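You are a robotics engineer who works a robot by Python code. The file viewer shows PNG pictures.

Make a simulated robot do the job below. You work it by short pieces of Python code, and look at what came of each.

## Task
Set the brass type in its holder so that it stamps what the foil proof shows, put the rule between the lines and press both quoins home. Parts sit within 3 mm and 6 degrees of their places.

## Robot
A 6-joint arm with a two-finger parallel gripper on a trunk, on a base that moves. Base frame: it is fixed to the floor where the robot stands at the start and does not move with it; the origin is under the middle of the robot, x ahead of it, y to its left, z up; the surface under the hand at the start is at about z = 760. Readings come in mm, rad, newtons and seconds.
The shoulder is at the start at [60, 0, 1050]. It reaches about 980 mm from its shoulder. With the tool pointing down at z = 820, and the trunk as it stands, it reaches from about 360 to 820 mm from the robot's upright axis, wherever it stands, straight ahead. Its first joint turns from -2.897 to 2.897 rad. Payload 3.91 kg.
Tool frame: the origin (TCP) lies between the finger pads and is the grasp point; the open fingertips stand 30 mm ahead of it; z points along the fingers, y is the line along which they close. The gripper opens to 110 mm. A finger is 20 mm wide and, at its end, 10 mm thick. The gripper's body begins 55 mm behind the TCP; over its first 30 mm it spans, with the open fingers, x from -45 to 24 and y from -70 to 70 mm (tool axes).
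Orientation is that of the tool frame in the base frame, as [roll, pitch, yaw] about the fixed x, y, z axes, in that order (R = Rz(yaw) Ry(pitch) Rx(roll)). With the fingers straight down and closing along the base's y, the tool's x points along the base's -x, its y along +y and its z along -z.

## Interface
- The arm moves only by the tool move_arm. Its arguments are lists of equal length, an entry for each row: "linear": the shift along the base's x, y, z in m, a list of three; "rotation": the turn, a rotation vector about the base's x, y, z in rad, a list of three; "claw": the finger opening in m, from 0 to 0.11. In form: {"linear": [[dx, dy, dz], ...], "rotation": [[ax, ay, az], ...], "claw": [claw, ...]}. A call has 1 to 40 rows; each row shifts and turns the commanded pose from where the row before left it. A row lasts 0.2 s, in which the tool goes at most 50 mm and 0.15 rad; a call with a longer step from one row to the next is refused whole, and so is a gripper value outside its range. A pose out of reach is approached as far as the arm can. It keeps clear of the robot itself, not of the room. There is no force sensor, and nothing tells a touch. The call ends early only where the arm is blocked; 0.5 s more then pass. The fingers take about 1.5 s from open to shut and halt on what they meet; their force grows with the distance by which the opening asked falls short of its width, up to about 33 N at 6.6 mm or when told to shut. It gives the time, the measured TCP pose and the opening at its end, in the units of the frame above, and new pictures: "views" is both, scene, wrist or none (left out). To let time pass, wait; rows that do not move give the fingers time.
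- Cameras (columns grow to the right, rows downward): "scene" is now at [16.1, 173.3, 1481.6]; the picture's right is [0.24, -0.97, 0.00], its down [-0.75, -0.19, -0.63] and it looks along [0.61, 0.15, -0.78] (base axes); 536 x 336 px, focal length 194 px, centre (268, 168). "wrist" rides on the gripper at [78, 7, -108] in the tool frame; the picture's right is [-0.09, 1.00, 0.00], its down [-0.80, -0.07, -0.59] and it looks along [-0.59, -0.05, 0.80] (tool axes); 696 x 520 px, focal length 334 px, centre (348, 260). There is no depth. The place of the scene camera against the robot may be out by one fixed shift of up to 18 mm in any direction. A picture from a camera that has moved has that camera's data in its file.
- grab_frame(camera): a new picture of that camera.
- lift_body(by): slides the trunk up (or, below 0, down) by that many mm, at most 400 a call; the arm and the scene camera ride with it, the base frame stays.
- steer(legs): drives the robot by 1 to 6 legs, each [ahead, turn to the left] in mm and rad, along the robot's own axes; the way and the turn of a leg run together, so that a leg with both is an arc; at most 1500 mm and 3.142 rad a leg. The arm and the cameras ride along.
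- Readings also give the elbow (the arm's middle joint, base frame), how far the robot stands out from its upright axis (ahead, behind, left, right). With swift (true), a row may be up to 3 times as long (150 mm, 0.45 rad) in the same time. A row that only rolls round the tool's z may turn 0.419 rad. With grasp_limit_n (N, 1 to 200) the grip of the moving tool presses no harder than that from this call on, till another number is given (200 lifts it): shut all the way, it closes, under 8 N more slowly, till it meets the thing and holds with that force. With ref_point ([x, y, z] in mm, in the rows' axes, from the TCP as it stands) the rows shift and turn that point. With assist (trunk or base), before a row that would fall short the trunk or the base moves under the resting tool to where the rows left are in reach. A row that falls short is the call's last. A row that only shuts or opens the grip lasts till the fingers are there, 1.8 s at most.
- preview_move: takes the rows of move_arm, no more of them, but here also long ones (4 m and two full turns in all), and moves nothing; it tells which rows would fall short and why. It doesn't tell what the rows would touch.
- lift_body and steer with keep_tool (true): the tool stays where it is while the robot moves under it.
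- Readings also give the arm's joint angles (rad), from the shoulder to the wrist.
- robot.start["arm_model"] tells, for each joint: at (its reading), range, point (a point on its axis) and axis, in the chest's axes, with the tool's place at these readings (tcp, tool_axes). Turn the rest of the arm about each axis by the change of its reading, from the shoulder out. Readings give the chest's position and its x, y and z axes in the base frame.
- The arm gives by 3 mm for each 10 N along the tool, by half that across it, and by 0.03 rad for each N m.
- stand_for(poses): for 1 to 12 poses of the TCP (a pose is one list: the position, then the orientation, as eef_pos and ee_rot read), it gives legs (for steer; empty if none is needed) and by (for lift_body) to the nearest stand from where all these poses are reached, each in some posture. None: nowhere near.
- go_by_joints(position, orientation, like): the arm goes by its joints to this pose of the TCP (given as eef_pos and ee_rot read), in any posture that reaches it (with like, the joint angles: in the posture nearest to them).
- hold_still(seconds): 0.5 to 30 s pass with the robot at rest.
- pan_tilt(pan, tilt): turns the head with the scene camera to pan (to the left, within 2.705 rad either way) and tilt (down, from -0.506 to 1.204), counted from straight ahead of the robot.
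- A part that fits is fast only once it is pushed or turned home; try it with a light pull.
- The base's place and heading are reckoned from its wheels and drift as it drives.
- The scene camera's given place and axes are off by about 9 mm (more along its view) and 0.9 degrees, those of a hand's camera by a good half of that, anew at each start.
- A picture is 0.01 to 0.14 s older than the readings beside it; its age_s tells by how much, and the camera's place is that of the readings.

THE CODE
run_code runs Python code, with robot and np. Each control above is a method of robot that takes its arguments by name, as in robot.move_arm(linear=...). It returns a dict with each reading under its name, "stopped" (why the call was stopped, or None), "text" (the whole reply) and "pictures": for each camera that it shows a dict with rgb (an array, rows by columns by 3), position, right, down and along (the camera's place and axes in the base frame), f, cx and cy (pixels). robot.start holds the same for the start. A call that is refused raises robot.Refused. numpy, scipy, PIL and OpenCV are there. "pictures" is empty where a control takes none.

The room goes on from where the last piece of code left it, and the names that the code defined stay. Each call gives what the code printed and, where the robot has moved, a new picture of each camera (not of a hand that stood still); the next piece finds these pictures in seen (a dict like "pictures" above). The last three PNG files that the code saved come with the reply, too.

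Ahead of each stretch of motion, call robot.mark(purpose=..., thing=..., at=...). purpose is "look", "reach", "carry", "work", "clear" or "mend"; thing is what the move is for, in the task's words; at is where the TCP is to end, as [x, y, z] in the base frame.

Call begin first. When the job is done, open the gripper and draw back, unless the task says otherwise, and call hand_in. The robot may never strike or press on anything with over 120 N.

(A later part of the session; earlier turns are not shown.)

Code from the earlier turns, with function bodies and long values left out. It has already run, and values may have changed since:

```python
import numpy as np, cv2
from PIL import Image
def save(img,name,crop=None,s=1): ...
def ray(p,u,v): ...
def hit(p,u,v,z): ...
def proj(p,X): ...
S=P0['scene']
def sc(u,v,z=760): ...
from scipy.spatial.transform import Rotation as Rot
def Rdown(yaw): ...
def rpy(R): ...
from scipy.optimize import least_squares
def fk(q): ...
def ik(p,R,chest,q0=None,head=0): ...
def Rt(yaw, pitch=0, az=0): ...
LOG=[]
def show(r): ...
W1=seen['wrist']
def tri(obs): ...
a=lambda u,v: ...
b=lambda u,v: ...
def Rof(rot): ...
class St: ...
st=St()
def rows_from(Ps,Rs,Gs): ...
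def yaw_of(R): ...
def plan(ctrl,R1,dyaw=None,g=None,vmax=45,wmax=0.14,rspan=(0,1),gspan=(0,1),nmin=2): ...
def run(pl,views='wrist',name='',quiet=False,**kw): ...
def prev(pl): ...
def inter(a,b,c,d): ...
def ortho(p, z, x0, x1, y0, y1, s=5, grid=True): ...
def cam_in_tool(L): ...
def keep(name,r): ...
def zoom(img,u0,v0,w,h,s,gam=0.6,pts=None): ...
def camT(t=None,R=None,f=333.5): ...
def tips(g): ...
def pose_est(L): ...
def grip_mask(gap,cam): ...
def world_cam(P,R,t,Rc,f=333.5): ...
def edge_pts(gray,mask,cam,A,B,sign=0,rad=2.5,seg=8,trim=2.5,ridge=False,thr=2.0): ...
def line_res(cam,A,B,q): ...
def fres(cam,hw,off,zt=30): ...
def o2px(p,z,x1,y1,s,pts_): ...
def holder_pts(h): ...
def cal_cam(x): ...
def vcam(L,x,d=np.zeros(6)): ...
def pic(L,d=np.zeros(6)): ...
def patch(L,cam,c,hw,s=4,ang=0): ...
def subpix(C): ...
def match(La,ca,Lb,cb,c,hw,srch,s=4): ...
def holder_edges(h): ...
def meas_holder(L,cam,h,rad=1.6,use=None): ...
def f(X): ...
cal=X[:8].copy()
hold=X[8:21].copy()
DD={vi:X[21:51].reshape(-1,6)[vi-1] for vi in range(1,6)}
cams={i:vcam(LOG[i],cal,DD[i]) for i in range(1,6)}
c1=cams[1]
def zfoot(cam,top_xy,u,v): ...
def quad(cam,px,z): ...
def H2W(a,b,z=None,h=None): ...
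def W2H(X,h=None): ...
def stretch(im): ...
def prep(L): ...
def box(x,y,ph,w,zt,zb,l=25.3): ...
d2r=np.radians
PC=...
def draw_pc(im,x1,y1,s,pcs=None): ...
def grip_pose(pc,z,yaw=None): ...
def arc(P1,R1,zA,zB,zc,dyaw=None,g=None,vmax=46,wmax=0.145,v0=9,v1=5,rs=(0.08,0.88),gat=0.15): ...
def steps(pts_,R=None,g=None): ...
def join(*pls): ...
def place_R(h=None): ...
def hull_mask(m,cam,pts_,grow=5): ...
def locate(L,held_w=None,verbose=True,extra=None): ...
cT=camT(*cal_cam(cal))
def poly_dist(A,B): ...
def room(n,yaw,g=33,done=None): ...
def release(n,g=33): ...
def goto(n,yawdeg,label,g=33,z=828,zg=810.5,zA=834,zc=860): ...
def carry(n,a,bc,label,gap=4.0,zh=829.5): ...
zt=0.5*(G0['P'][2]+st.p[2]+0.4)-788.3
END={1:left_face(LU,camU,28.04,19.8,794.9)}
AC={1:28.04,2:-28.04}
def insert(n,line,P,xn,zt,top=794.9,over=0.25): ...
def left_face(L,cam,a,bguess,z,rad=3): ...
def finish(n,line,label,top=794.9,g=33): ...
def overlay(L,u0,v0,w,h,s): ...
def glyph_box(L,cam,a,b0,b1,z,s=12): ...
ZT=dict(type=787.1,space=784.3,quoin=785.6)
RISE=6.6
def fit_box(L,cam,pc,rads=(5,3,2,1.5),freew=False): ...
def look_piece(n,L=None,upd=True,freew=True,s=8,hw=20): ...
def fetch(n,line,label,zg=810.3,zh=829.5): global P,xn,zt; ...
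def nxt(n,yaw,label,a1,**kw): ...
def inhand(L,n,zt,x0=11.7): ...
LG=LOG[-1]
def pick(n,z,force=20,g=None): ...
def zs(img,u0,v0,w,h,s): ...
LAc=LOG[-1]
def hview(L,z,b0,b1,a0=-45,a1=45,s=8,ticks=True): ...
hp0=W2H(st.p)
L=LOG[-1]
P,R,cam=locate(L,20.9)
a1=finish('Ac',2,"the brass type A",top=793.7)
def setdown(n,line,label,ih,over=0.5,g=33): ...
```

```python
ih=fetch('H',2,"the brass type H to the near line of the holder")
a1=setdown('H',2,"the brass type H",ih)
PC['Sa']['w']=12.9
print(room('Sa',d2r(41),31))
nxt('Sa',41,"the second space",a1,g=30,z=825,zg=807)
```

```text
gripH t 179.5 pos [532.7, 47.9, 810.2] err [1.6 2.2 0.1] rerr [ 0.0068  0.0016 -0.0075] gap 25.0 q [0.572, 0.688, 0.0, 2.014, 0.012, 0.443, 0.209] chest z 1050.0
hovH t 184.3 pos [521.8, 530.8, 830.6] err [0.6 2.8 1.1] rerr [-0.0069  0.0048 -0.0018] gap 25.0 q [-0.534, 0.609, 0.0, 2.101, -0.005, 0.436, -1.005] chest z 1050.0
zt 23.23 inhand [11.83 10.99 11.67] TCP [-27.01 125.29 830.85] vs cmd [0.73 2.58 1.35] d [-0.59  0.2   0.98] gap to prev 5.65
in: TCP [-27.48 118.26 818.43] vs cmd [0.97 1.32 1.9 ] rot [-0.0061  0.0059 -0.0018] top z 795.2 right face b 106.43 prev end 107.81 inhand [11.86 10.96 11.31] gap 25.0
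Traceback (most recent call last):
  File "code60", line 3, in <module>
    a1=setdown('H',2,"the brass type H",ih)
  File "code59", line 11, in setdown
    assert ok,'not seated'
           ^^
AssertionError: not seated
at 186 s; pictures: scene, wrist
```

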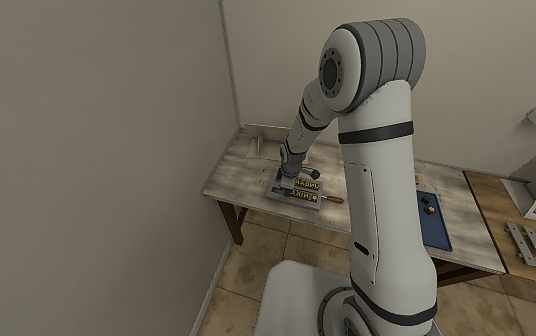

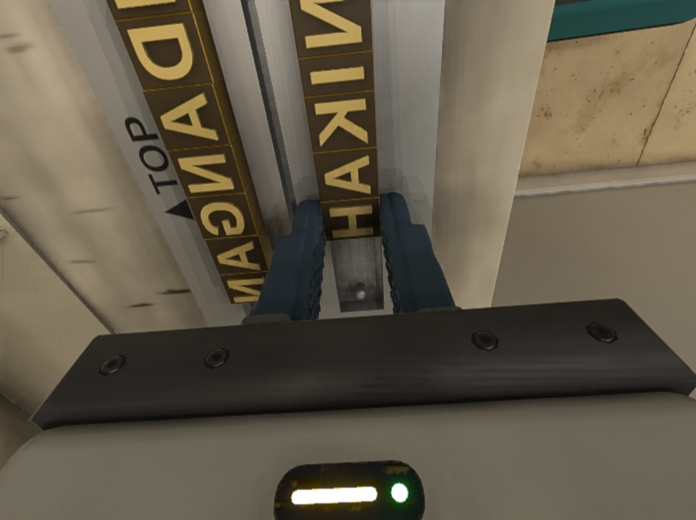

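```python
Image.fromarray(hview(LOG[-1],793.7,40,150,s=8)).save('a.png')
L=LOG[-1];cam=vcam(L,cal,L['d']);E=holder_edges(hold)
print(L['d'].round(4),[(e,len(q),round(float(np.median(line_res(cam,E[e][0],E[e][1],q))),1)) for e,q in L['EH']])
```

```text
[ 0.0299 -0.0009  0.4388  0.0001 -0.0001 -0.0001] [(0, 19, 0.1), (2, 15, -0.0), (8, 15, -0.3), (10, 15, -0.3), (12, 4, 0.0)]
at 186 s; pictures: a.png
```

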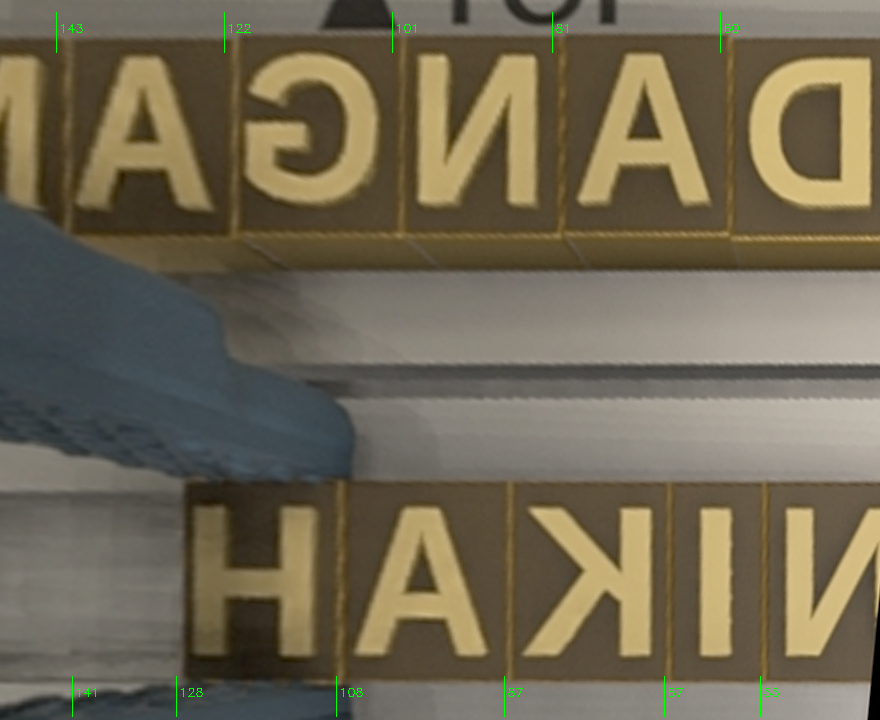

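```python
a1=finish('H',2,"the brass type H",top=793.7)
LH=LOG[-1];print(LH['d'].round(3),[(e,len(q)) for e,q in LH['EH']])
PC['Sa']['w']=12.9
print(room('Sa',d2r(41),30))
nxt('Sa',41,"the second space",a1,g=30,z=825,zg=807)
Image.fromarray(overlay(LH,200,150,260,175,4)).save('b.png')
```

```text
H left face 127.21 advance 19.4 TCP [-27.39 118.87 817.8 ]
[ 0.373 -0.01   0.71  -0.     0.    -0.   ] [(0, 16), (2, 15), (8, 15), (10, 15), (12, 4), (14, 4)]
[(np.float64(5.8), 'P'), (np.float64(46.8), 'P')]
overSa t 189.1 pos [556.6, 165.2, 826.5] err [1.2 2.3 1.5] rerr [ 0.0027  0.0023 -0.0056] gap 29.7 q [0.318, 0.614, 0.0, 2.115, 0.005, 0.417, -1.04] chest z 1050.0
Sa was 551.6 159.6 -49.0 now [551.86 159.19] -49.2 w 13.0 27 0.09
at 189 s; pictures: scene, wrist, a.png, b.png
```

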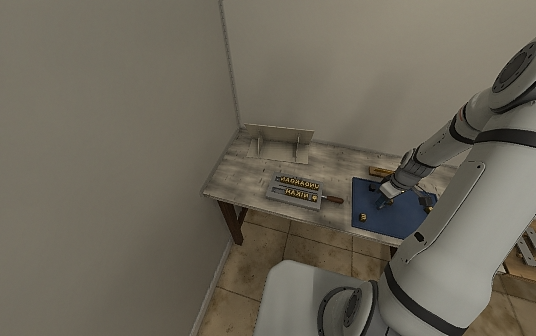

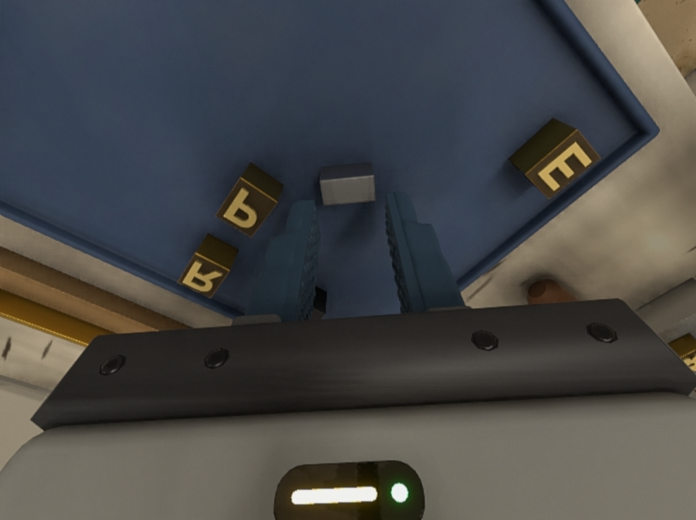

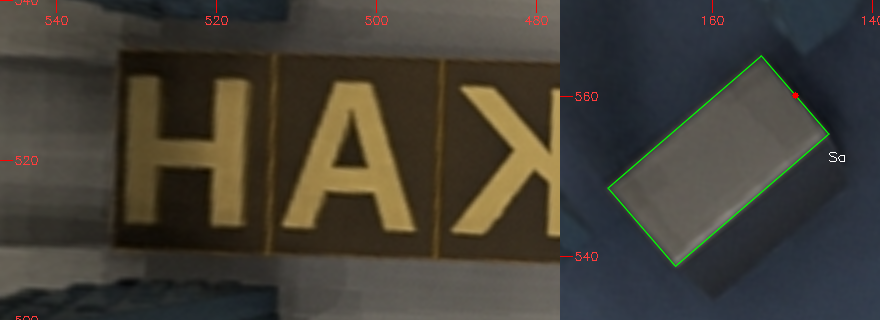

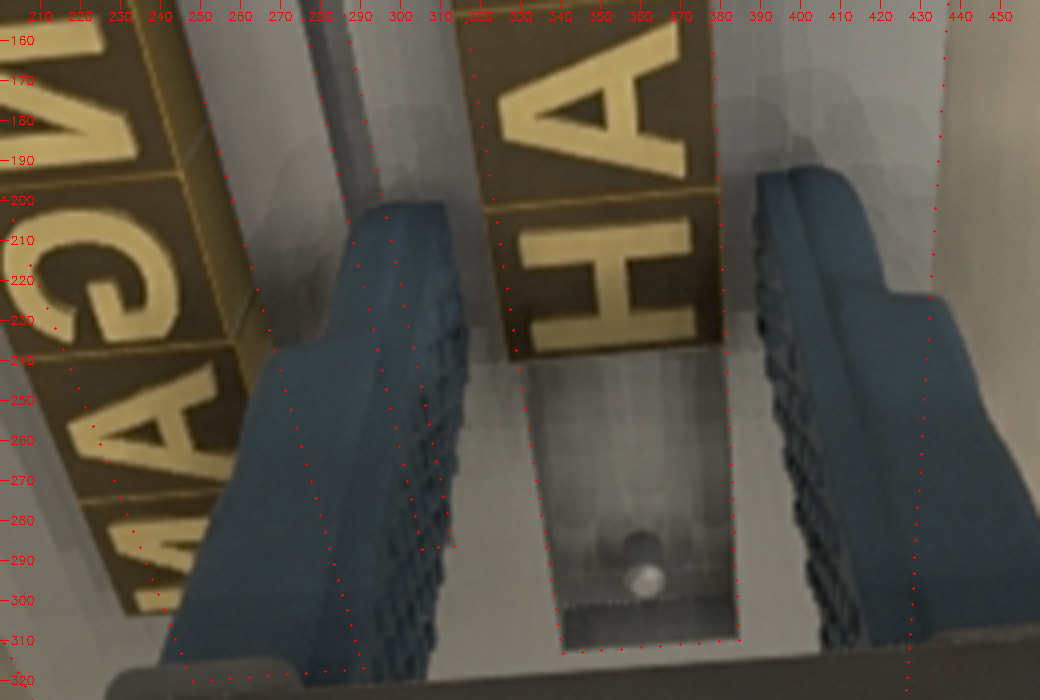

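```python
END[2]=127.6
ih=fetch('Sa',2,"the second space to the near line of the holder",zg=807.0,zh=826.5)
ihg=inhand(LOG[-2],'Sa',zt);print(ihg)
assert abs(ihg[0]-ihg[1])<1 and abs(ihg[1]-11.7)<1.5
a1=setdown('Sa',2,"the second space",ihg,over=0.2)
LSa=LOG[-1]
PC['Fb']['w']=21.9
print(room('Fb',d2r(124),31))
nxt('Fb',124,"the second brass flower ornament",a1,g=30)
Image.fromarray(hview(LSa,790.9,80,195,s=7)).save('b.png')
```

```text
gripSa t 190.7 pos [554.4, 162.4, 807.7] err [-0.2  1.2  1.4] rerr [0.0012 0.001  0.0001] gap 24.7 q [0.323, 0.656, 0.0, 2.114, 0.003, 0.374, -1.044] chest z 1050.0
hovSa t 193.9 pos [521.7, 550.5, 827.8] err [-0.1  2.8  1.3] rerr [-0.0038  0.0057  0.0002] gap 24.7 q [-0.569, 0.628, 0.0, 2.07, -0.005, 0.449, -0.972] chest z 1050.0
zt 22.86 inhand [11.88 11.86 12.33] TCP [-27.38 143.89 827.96] vs cmd [0.36 1.39 1.46] d [ 0.29 -0.85  0.14] gap to prev 4.4
[11.80193466 11.97561875 12.59715579]
in: TCP [-27.43 139.45 815.09] vs cmd [0.84 1.54 1.73] rot [-0.0031  0.0057 -0.0012] top z 792.23 right face b 127.56 prev end 127.6 inhand [11.65 12.86   nan] gap 24.7
Sa left face nan advance nan TCP [-27.29 139.66 814.64]
!! odd
[(np.float64(5.1), 'Qb'), (np.float64(41.7), 'Qb')]
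overFb t 200.0 pos [580.9, -20.7, 829.5] err [ 0.4 -0.2  1.5] rerr [-0.0018 -0.0044  0.0006] gap 29.9 q [0.623, 0.763, 0.0, 1.758, 0.0, 0.62, -2.801] chest z 1050.0
Fb was 580.8 -21.0 34.4 now [581.98 -21.38] 34.4 w 22.8 35 0.42
at 200 s; pictures: scene, wrist, a.png, b.png
```

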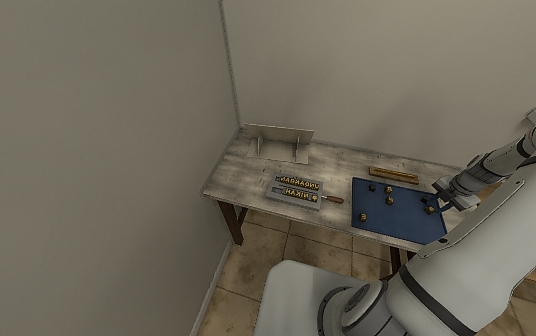

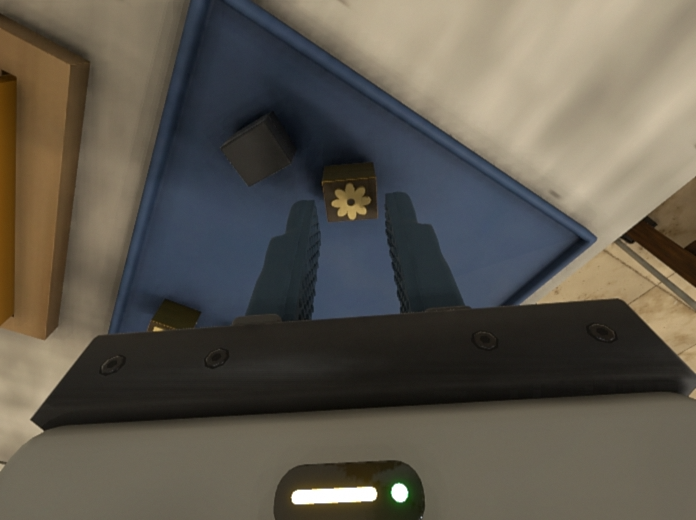

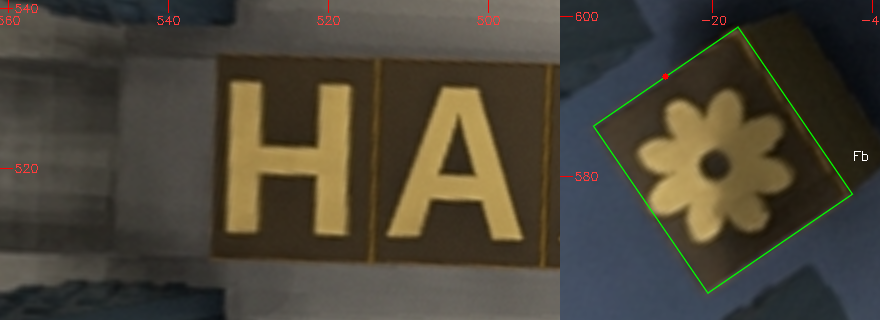

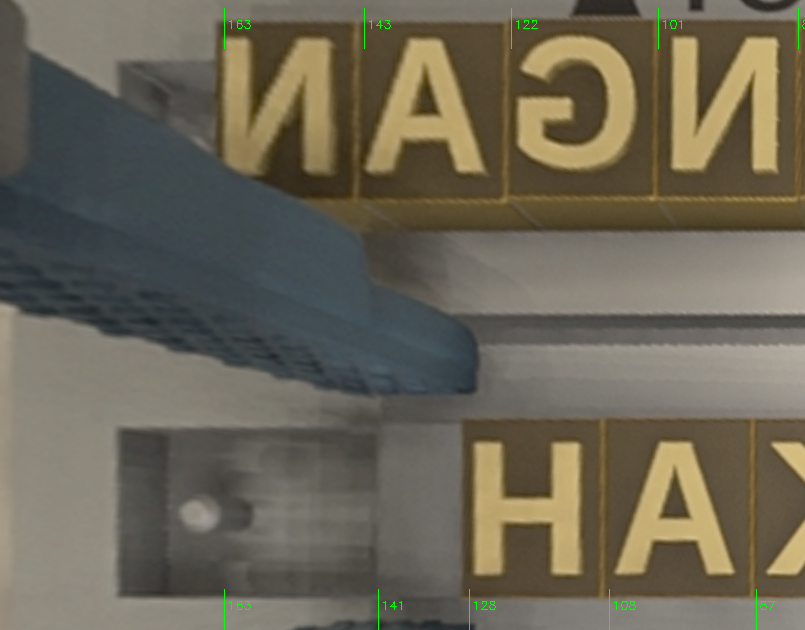

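```python
LFb=LOG[-1];a2=look_piece('Qb',hw=25)
Image.fromarray(np.hstack([zoom(LG['p']['rgb'],105,255,95,75,8),zoom(W1['rgb'],205,272,100,45,8)[:,:].copy().repeat(1,0) if False else np.vstack([zoom(W1['rgb'],205,272,100,45,8),zoom(LG['p']['rgb'],95,0,100,30,8)])])).save('a.png')
Image.fromarray(np.hstack([zoom(LFb['p']['rgb'],0,40,100,80,7)[:400],a2])).save('b.png')
for i,L in enumerate(LOG):
    if i>=1 and L['name'].startswith('over'):
        prep(L);c=pic(L);uv=proj(c,[[730,172,785],[725,8,785]])
        vis=[(0<u<696 and 0<v<520 and not L['mask'][int(v),int(u)]) for u,v in uv]
        if any(vis): print(i,L['name'],uv.round(0).tolist(),vis)
```

```text
Qb was 627 -17.5 -33.4 now [628.11 -18.48] -32.4 w 24.7 28 0.34
16 overD [[192.0, 444.0], [5.0, 345.0]] [False, True]
21 overAa [[40.0, 357.0], [-305.0, 132.0]] [True, np.False_]
31 overG [[157.0, 318.0], [154.0, 4.0]] [False, True]
71 overAc [[690.0, 273.0], [435.0, 375.0]] [True, False]
87 overFb [[11.0, 334.0], [12.0, 101.0]] [True, True]
at 200 s; pictures: a.png, b.png
```

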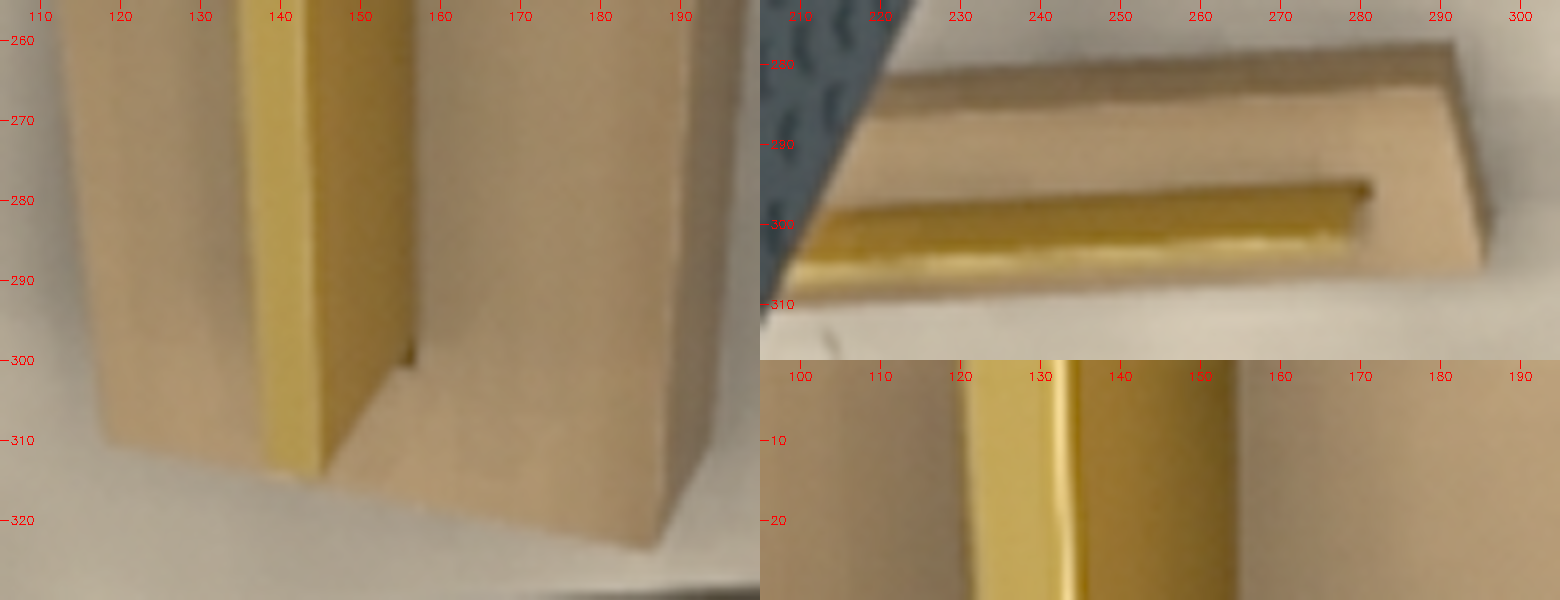

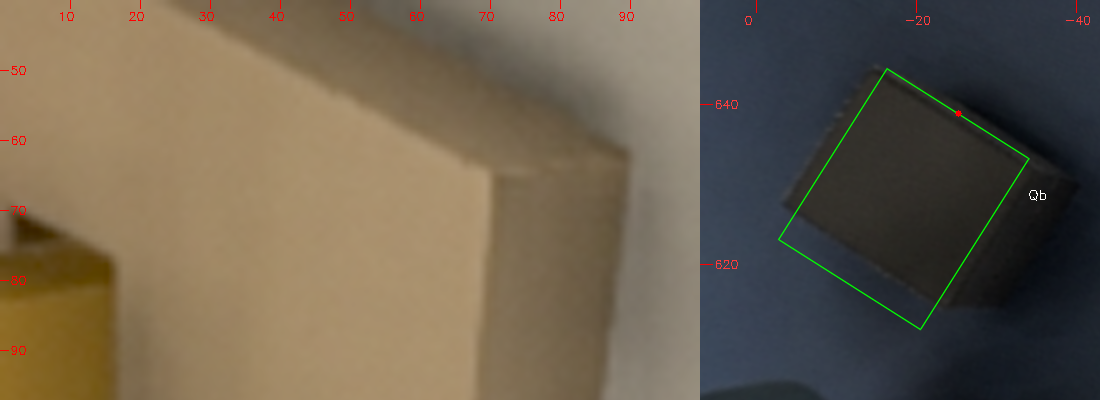

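```python
PC['Qb'].update(x=629.6,y=-18.9,ph=d2r(57.6),w=21);look_piece('Qb')
cG=pic(LG);cFb=pic(LFb);cAc=pic(LAc);cD=pic(LOG[16])
print('top near-left',tri([(cG,145.2,315),(c1,279,301.3)]),'far-left',tri([(cG,138,313.7),(c1,278.7,303.5)]))
print('groove near-left',tri([(cG,157,301),(c1,281.5,294.3)]),'wood near-left',tri([(cG,187,323.5),(c1,290.3,282.5)]))
Image.fromarray(np.hstack([zoom(LAc['p']['rgb'],636,250,60,60,10),zoom(LOG[16]['p']['rgb'],0,310,60,60,10)])).save('a.png')
```

```text
Qb was 629.6 -18.9 57.6 now [629.55 -19.38] 57.1 w 21.2 37 0.38
top near-left [736.05635655 169.0327498  787.312262  ] far-left [739.59412956 167.98043475 788.07095061]
groove near-left [735.42914895 170.37622742 773.4978003 ] wood near-left [716.27888702 186.94375035 773.12196497]
at 200 s; pictures: a.png
```

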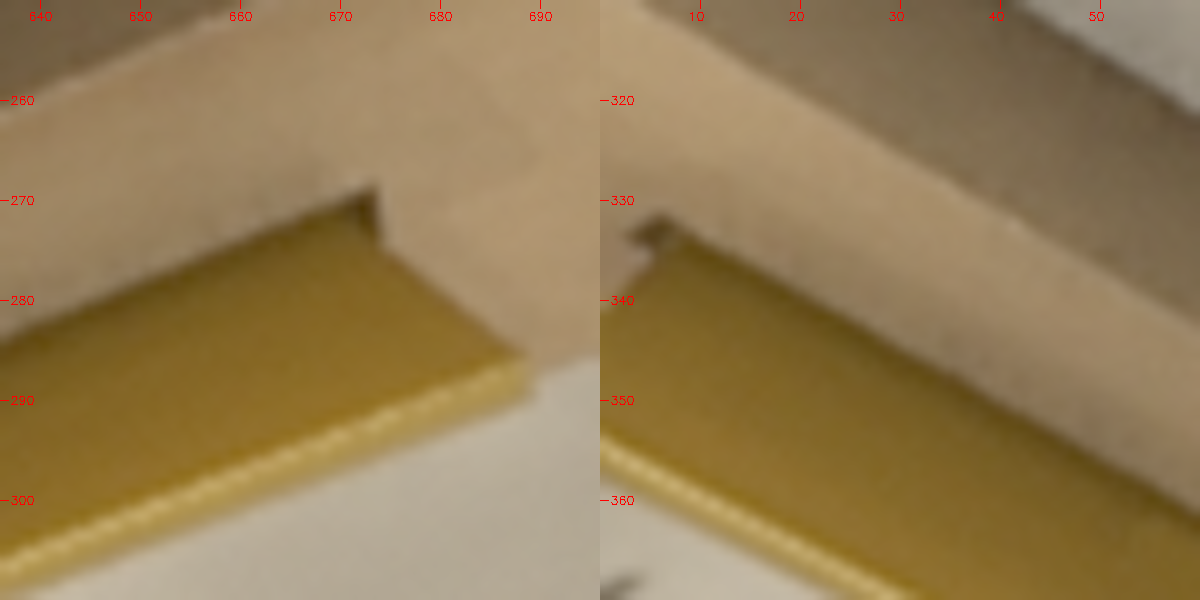

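```python
print('top near-left',tri([(cG,145.2,315),(cAc,688.5,285.3)]),'far',tri([(cG,138,313.7),(cAc,689.5,289.5)]),'groove L',tri([(cG,157,301),(cAc,673.7,268.2)]))
print('groove R',tri([(cFb,16.6,76.6),(cD,6.3,331)]),hit(cFb,16.6,76.6,773.3),hit(cD,6.3,331,773.3))
for uv in [(138,313.7),(145.2,315),(120.2,1),(134.5,1)]: print(uv,hit(cG,*uv,787.5).round(2))
```

```text
top near-left [735.59511375 168.20121288 787.99476558] far [739.70538044 168.22566391 788.0005577 ] groove L [735.18608091 170.36946133 773.67521296]
groove R [731.3391446    3.06642789 773.22165049] [731.29505987   3.04131222 773.3       ] [731.17381742   3.04471289 773.3       ]
(138, 313.7) [739.89 168.66 787.5 ]
(145.2, 315) [735.77 168.64 787.5 ]
(120.2, 1) [735.09  10.17 787.5 ]
(134.5, 1) [730.41   8.77 787.5 ]
at 200 s; pictures: none, as the robot has not moved
```

```python
print('finger profile',[ (lambda d:(cT['position']+d*(9.5-cT['position'][0])/d[0]).round(1))(ray(cT,u,v))[1:]-[19.1,0] for u,v in [(412,191.3),(419,196),(422.5,202),(425.5,211),(428,220),(443,223.5)]])
print('wall',hit(cams[2],50,115,760),hit(cams[2],110,205,760),hit(cams[3],300,40,760),hit(cams[3],500,4,760))
END[2]=140.7
ih=fetch('Fb',2,"the second brass flower ornament to the near line of the holder")
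a1=setdown('Fb',2,"the second brass flower ornament",ih,over=0.3)
LE2=LOG[-1]
Image.fromarray(hview(LE2,793.7,80,200,s=7)).save('b.png')
```

```text
finger profile [array([ 8.2, 30.1]), array([10.4, 25. ]), array([10.8, 19.3]), array([10.5, 11.5]), array([10.1,  4.4]), array([14.8,  1. ])]
wall [865.87537037 344.13355966 760.        ] [878.83566097 441.27805197 760.        ] [885.2709596  650.70632244 760.        ] [876.15090167 450.12469721 760.        ]
gripFb t 201.5 pos [581.0, -18.0, 811.3] err [-0.5  3.6  1.7] rerr [-0.0028 -0.0012 -0.0006] gap 24.8 q [0.621, 0.799, 0.0, 1.749, -0.002, 0.588, -2.796] chest z 1050.0
hovFb t 205.6 pos [523.7, 562.1, 831.9] err [1.5 1.3 2.4] rerr [-0.0049  0.0027 -0.0018] gap 24.8 q [-0.592, 0.634, 0.0, 2.044, -0.005, 0.471, -0.948] chest z 1050.0
zt 23.01 inhand [12.47 11.58 12.43] TCP [-26.24 157.27 831.27] vs cmd [1.5  1.67 1.77] d [ 0.15  0.61 -0.17] gap to prev 4.11
in: TCP [-27.77 153.65 817.84] vs cmd [1.07 2.48 1.53] rot [-0.0054  0.0034 -0.0023] top z 794.83 right face b 141.2 prev end 140.7 inhand [12.6  11.56   nan] gap 24.8
Fb left face 163.32 advance 22.62 TCP [-27.55 153.83 817.62]
at 208 s; pictures: scene, wrist, b.png
```

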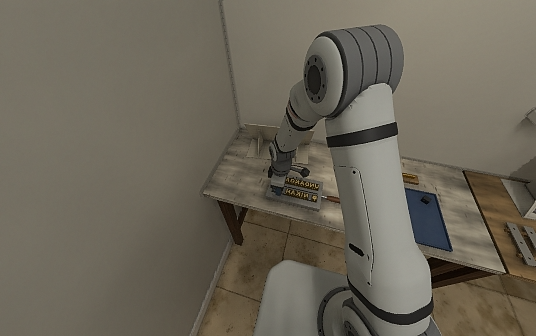

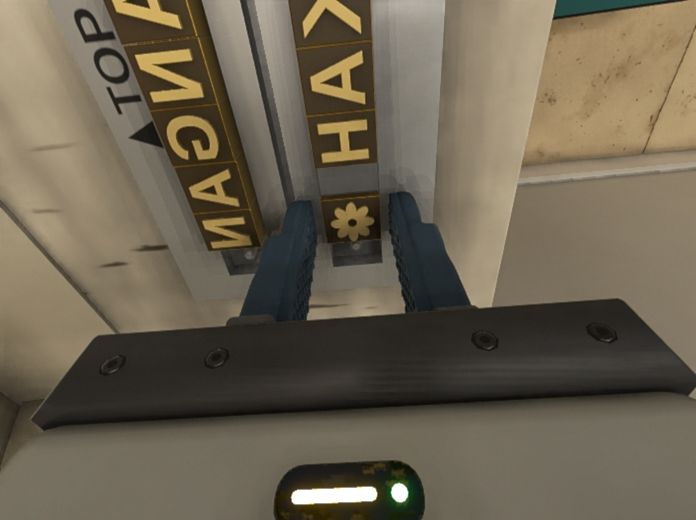

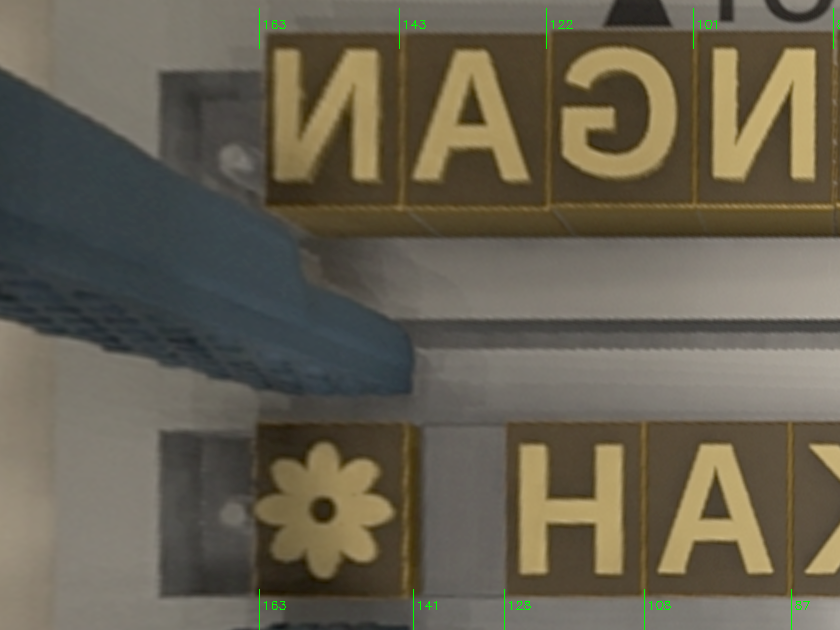

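```python
for uv in [(1118,240),(1108,320),(1365,300),(1368,345)]:
    d=ray(S,140+uv[0]/5,90+uv[1]/5);print([ (S['position']+d*(x-S['position'][0])/d[0]).round(0) for x in (405,440,475)])
for uv in [(0,362),(20,361),(55,360)]: print('table back',hit(c1,*uv,760).round())
for uv in [(90,372),(30,380)]: pass
print([hit(cams[2],*uv,760).round() for uv in [(0,60),(50,115),(100,185),(140,250)]])
Image.fromarray(ortho(pic(LOG[2],DD[2]),760,760,940,230,560,3)).save('a.png')
```

```text
[array([ 405.,   37., 1169.]), array([ 440.,   25., 1141.]), array([ 475.,   13., 1113.])]
[array([ 405.,   23., 1117.]), array([ 440.,    9., 1084.]), array([ 475.,   -4., 1051.])]
[array([ 405.,  -78., 1157.]), array([ 440., -100., 1128.]), array([ 475., -123., 1098.])]
[array([ 405.,  -93., 1130.]), array([ 440., -118., 1098.]), array([ 475., -142., 1066.])]
table back [ 852. -353.  760.]
table back [ 853. -317.  760.]
table back [ 856. -255.  760.]
[array([871., 294., 760.]), array([866., 344., 760.]), array([872., 418., 760.]), array([887., 504., 760.])]
at 208 s; pictures: a.png
```

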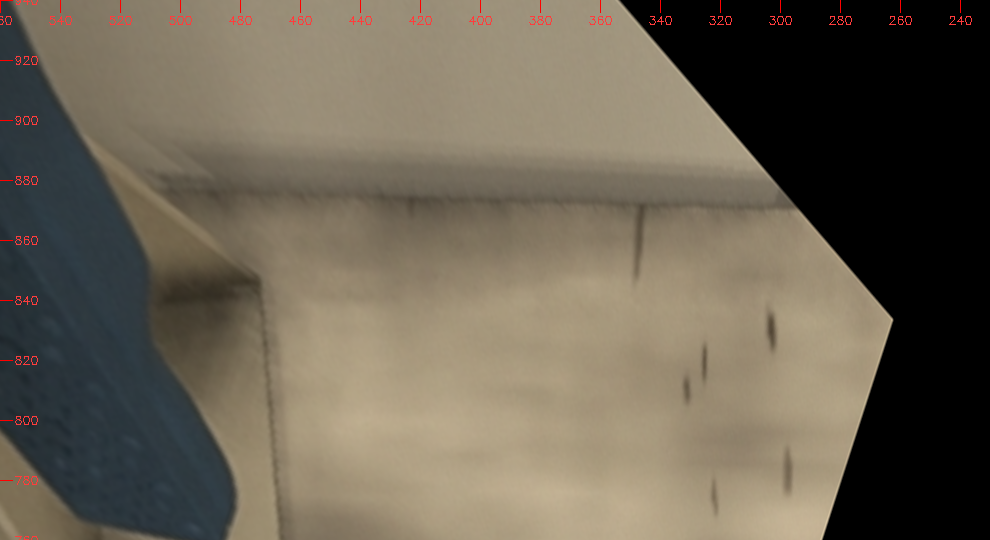

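```python
pr=np.array([735.0,86.0,828]);Rr=Rdown(np.pi/2-0.027)
robot.mark(purpose="reach",thing="the rule",at=[735,86.7,810.5])
r=run(arc(pr,Rr,834,831,862,g=14,v0=10,v1=12,gat=0.3),name='overRule')
LR=prep(LOG[-1]);cR=pic(LR)
Image.fromarray(ortho(cR,788,715,755,-10,180,7)).save('a.png')
```

```text
overRule t 211.4 pos [736.2, 87.9, 828.9] err [1.2 1.9 0.9] rerr [ 0.0012  0.0056 -0.0052] gap 14.6 q [0.34, 0.932, 0.0, 1.386, -0.002, 0.829, -1.885] chest z 1050.0
at 211 s; pictures: scene, wrist, a.png
```

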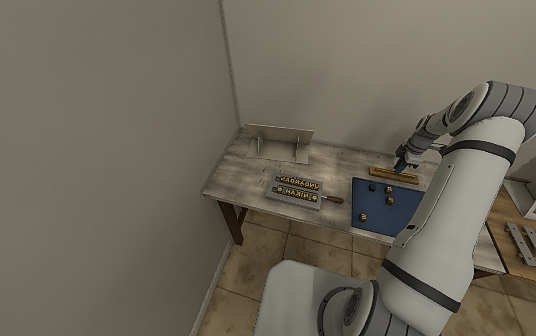

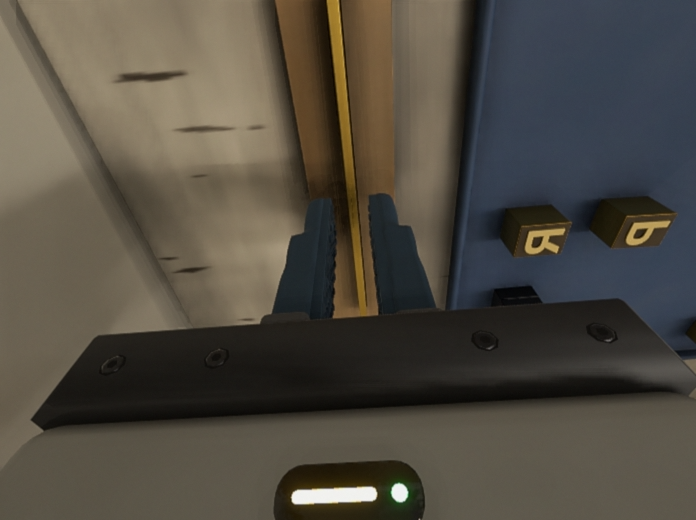

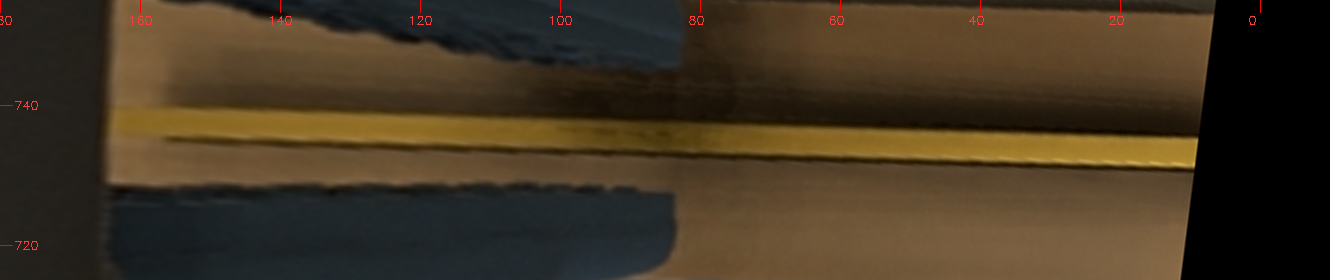

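```python
def rule_edges(L,cam,A,B,hw,z):
    A=np.array(A,float);B=np.array(B,float);d=(B-A)/np.linalg.norm(B-A);nn=np.array([d[1],-d[0],0]);out=[]
    for s_,sg in((1,-1),(-1,1)):
        q=edge_pts(L['gray'],None,cam,A+s_*hw*nn,B+s_*hw*nn,sign=sg,rad=2.5,seg=12)
        out.append(np.array([hit(cam,*p,z) for p in q]))
    return out
ee=rule_edges(LR,cR,[733.3,12,788],[737.4,150,788],2,788)
co=[np.polyfit(e[:,1]-71,e[:,0],1) for e in ee];print(co,[len(e) for e in ee])
sl=(co[0][0]+co[1][0])/2;xr=(co[0][1]+co[1][1])/2
e=(LR['P']-st.p)*[0.85,0.85,0.5];eR=Rot.from_matrix(LR['R']@st.R.T).as_rotvec();print(e,eR)
p=np.array([xr,71,810.6])-e;R=Rdown(np.pi/2-np.arctan(sl)-0.7*eR[2])
m=st.p+(p-st.p)*[0.9,0.8,0.4];m2=st.p+(p-st.p)*[1,1,0.8]
r=run(join(steps([m,m2,p,p],R),steps([p],R,g=0)),name='gripRule',grasp_limit_n=30)
GR=prep(LOG[-1])
Image.fromarray(np.hstack([zoom(GR['p']['rgb'],300,0,70,90,8),zoom(GR['p']['rgb'],320,170,70,90,8)])).save('a.png')
```

```text
[array([  0.02954556, 737.08528475]), array([  0.03048294, 732.9413894 ])] [23, 23]
[1.2463023  1.31796931 0.53915229] [ 0.00118698  0.00558752 -0.0053199 ]
gripRule t 212.9 pos [735.7, 72.7, 810.2] err [1.9 3.  0.1] rerr [ 0.0002  0.0056 -0.0059] gap 3.3 q [0.365, 0.972, 0.0, 1.361, -0.002, 0.815, -1.908] chest z 1049.9
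at 213 s; pictures: scene, wrist, a.png
```

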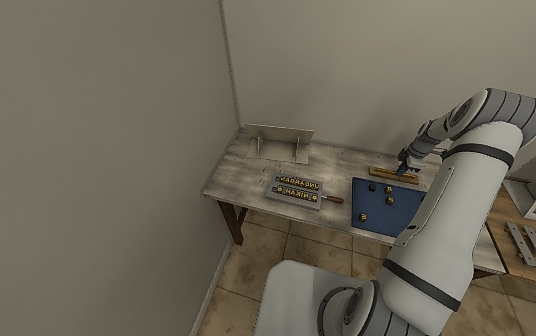

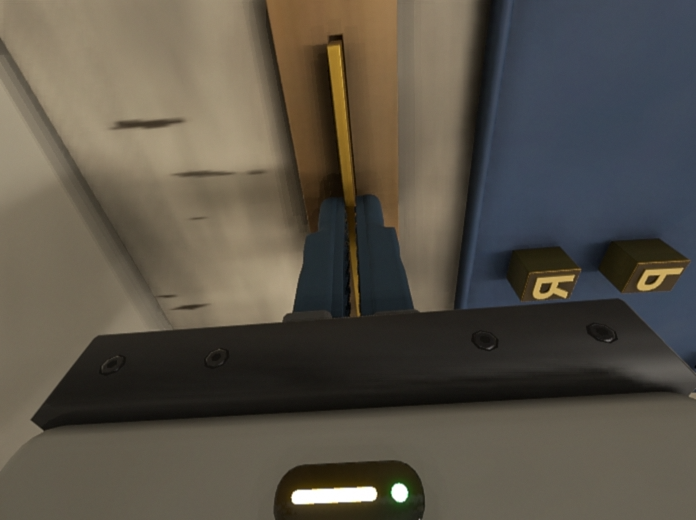

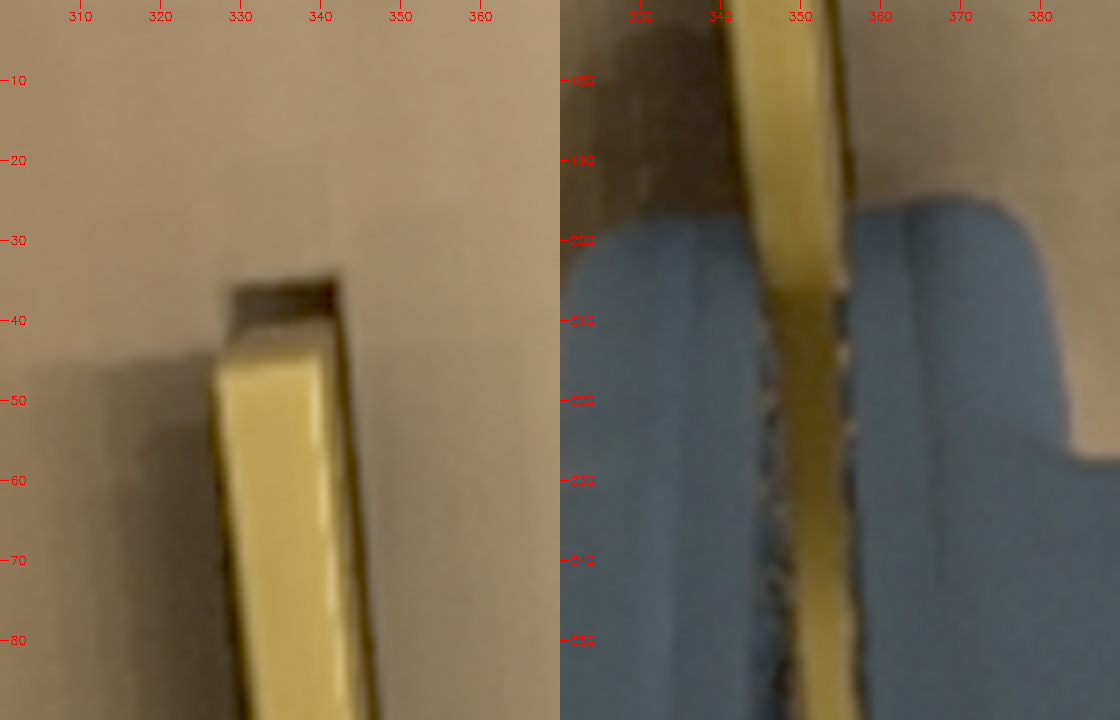

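```python
ztr=0.5*(GR['P'][2]+st.p[2]+0.4)-788.0
def tp(u,v,z):
    d=ray(cT,u,v);return cT['position']+d*(z-cT['position'][2])/d[2]
print(ztr,tp(327,45.7,ztr),tp(340.2,44.6,ztr))
xe=tp(333.6,45.1,ztr)[0]
robot.mark(purpose="carry",thing="the rule to the slot between the lines",at=H2W(0,xe+0.5,817).round(1).tolist())
pl=arc(H2W(-0.5,xe+0.5-1.4,829.0),Rot.from_rotvec([0.002,-0.003,0.0035]).as_matrix()@place_R(),842,852,876,v0=7,vmax=42)
r=run(pl,name='hovRule')
HR=prep(LOG[-1])
Image.fromarray(zoom(HR['p']['rgb'],230,0,220,130,6)).save('a.png')
```

```text
22.70892808405233 [66.62849052 -2.22232587 22.70892808] [66.52344357  2.04967918 22.70892808]
hovRule t 216.5 pos [549.1, 470.7, 830.2] err [2.4 0.6 1.2] rerr [-0.0059  0.0057 -0.0073] gap 3.3 q [-0.389, 0.607, 0.0, 2.108, -0.003, 0.429, -1.152] chest z 1050.0
at 217 s; pictures: scene, wrist, a.png
```

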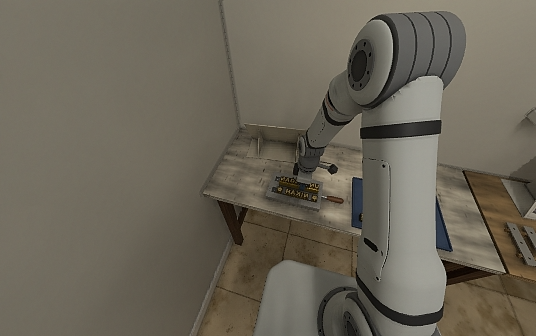

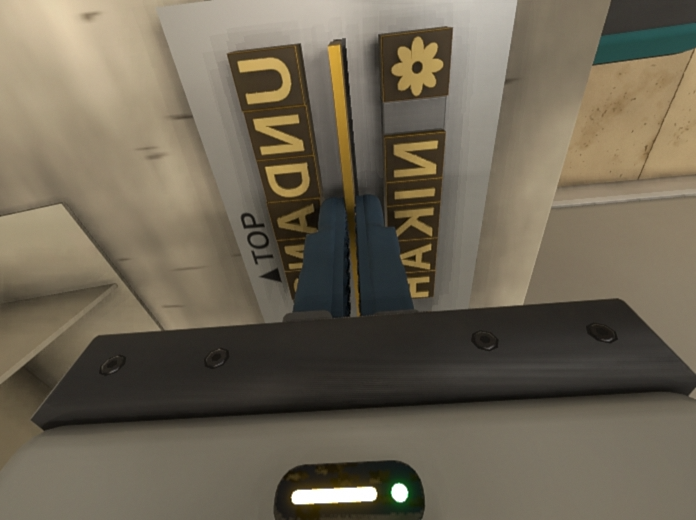

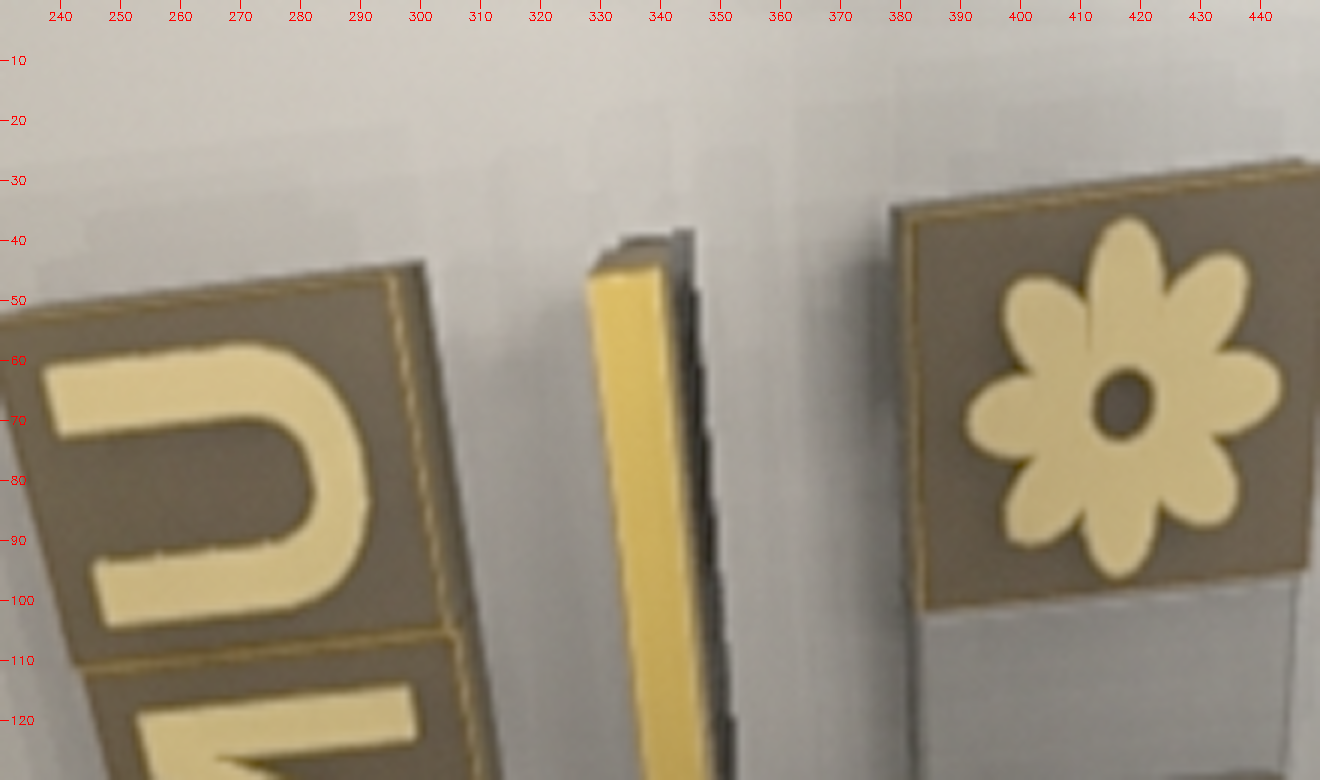

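```python
def locate2(L,use=(0,1,2,5,6,10,12,13),verbose=True):
    prep(L);d=np.zeros(6);M0=L['mask']
    for rad in (3,1.6,1.1):
        cam=vcam(L,cal,d);E=holder_edges(hold);ob=[]
        for e in use:
            A,B=E[e][:2]
            if e in (6,10,12):   # only the part before the fingers
                a_=W2H(A)[0];A,B=(H2W(a_,2),H2W(a_,20 if e==12 else 45)) if e!=12 else (H2W(a_,20),H2W(a_,2))
            q=edge_pts(L['gray'],M0,cam,A,B,sign=(0 if e<4 else -1),rad=rad,seg=12,thr=3)
            if len(q): ob.append((e,q))
        def f(d):
            c=vcam(L,cal,d)
            return np.concatenate([line_res(c,E[e][0],E[e][1],q)/(0.25*np.sqrt(max(1,len(q)/4))) for e,q in ob]+[d[:3]/0.8,d[3:5]/0.0012,d[5:]/0.003])
        r=least_squares(f,d,loss='soft_l1',x_scale=[1,1,1,.01,.01,.01]);d=r.x
    cam=vcam(L,cal,d);L['d']=d;P=L['P']+d[:3];R=Rot.from_rotvec(d[3:]).as_matrix()@L['R']
    if verbose:
        print('d',d[:3].round(2),d[3:].round(4),'res',[(e,len(q),round(float(np.median(line_res(cam,E[e][0],E[e][1],q))),1)) for e,q in ob])
        print('TCP in holder',W2H(P).round(2),'vs cmd',(W2H(P)-W2H(L['cmd'][0])).round(2),'rot vs place',Rot.from_matrix(R@place_R().T).as_rotvec().round(4))
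    return P,R,cam
def rule_in_tool(L,z):
    co=[]
    for s_,sg in((-1,1),(1,-1)):
        q=np.vstack([edge_pts(L['gray'],None,cT,[16,s_*2,z],[64,s_*2,z],sign=sg,rad=2.5,seg=10,trim=0.5)])
        X_=np.array([tp(*p,z) for p in q]);co.append(np.polyfit(X_[:,0],X_[:,1],1))
    q=edge_pts(L['gray'],None,cT,[xe,-1.6,z],[xe,1.6,z],sign=1,rad=3,seg=12,trim=0.3)
    return np.array(co),[tp(*p,z)[0] for p in q]
P,R,cam=locate2(HR)
print(rule_in_tool(HR,ztr),rule_in_tool(GR,ztr))
for x in (xe,0,xe-163): print(x,W2H(P+R@[x,0,ztr+22.6]).round(2))
Image.fromarray(np.hstack([overlay(HR,318,25,40,60,12),zoom(HR['p']['rgb'],335,140,40,60,12),zoom(HR['p']['rgb'],335,262,40,60,12)])).save('a.png')
```

```text
d [-0.32  0.82  0.61] [-0.     -0.0001  0.0008] res [(0, 22, 0.0), (2, 23, 0.0), (5, 5, -0.0), (6, 8, -0.0), (10, 8, -0.2), (12, 3, -0.7), (13, 5, 0.0)]
TCP in holder [  1.75  67.16 830.35] vs cmd [2.25 1.47 1.35] rot vs place [-0.004   0.0025 -0.0028]
(array([[-0.00261039, -1.6410247 ],
       [-0.01615082,  2.9565087 ]]), [np.float64(66.42645821354466)]) (array([[-0.00269344, -2.00843548],
       [-0.01914175,  2.97208942]]), [np.float64(66.42645821354466)])
66.58941337210493 [  1.46   0.39 785.31]
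0 [  1.65  66.98 785.04]
-96.41058662789507 [  1.92 163.39 784.65]
at 217 s; pictures: a.png
```

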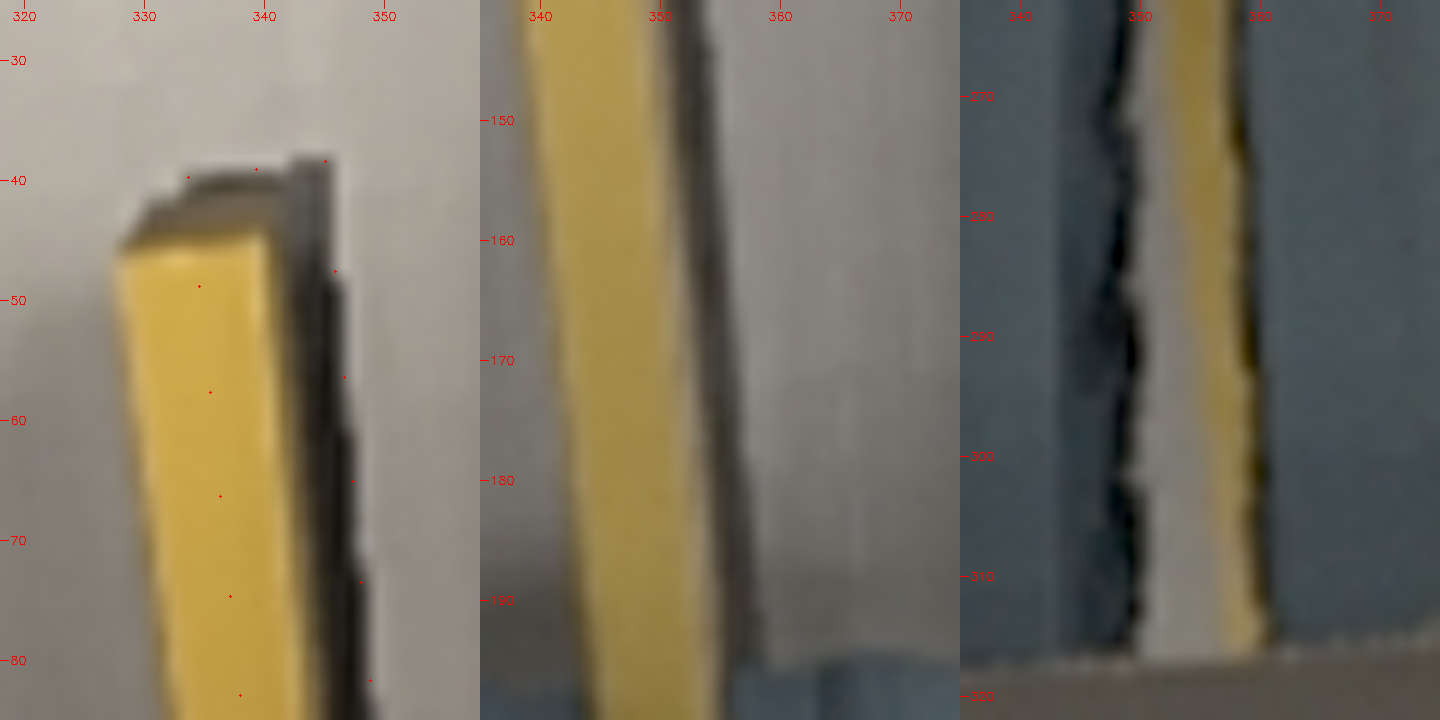

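```python
h_=W2H(st.p);Rn=Rot.from_rotvec([0.003,-0.001,0.0028]).as_matrix()@st.R
tg=H2W(h_[0]-1.72,h_[1]+0.2,h_[2]-1.6)
r=run(steps([tg,tg],Rn),name='alignRule')
L=LOG[-1];P,R,cam=locate2(L)
for x in (xe,0,xe-163): print(x,W2H(P+R@[x,0,ztr+22.6]).round(2))
Image.fromarray(np.hstack([overlay(L,318,25,40,50,12),zoom(L['p']['rgb'],335,150,40,50,12)])).save('a.png')
```

```text
alignRule t 217.2 pos [546.9, 472.0, 828.3] err [1.9 1.6 0.9] rerr [-0.004   0.0034 -0.0021] gap 3.3 q [-0.391, 0.607, 0.0, 2.117, 0.003, 0.415, -1.162] chest z 1049.9
d [-0.2  -0.01  0.35] [-0.0001  0.0001 -0.0009] res [(0, 23, 0.0), (2, 23, -0.0), (5, 5, -0.0), (6, 8, 0.1), (10, 4, -0.8), (12, 3, -0.6), (13, 5, 0.0)]
TCP in holder [ -0.4   67.54 828.47] vs cmd [1.82 1.65 1.07] rot vs place [0.0003 0.0003 0.0031]
66.58941337210493 [ -0.21   0.97 783.14]
0 [ -0.42  67.56 783.16]
-96.41058662789507 [ -0.72 163.97 783.19]
at 217 s; pictures: scene, wrist, a.png
```

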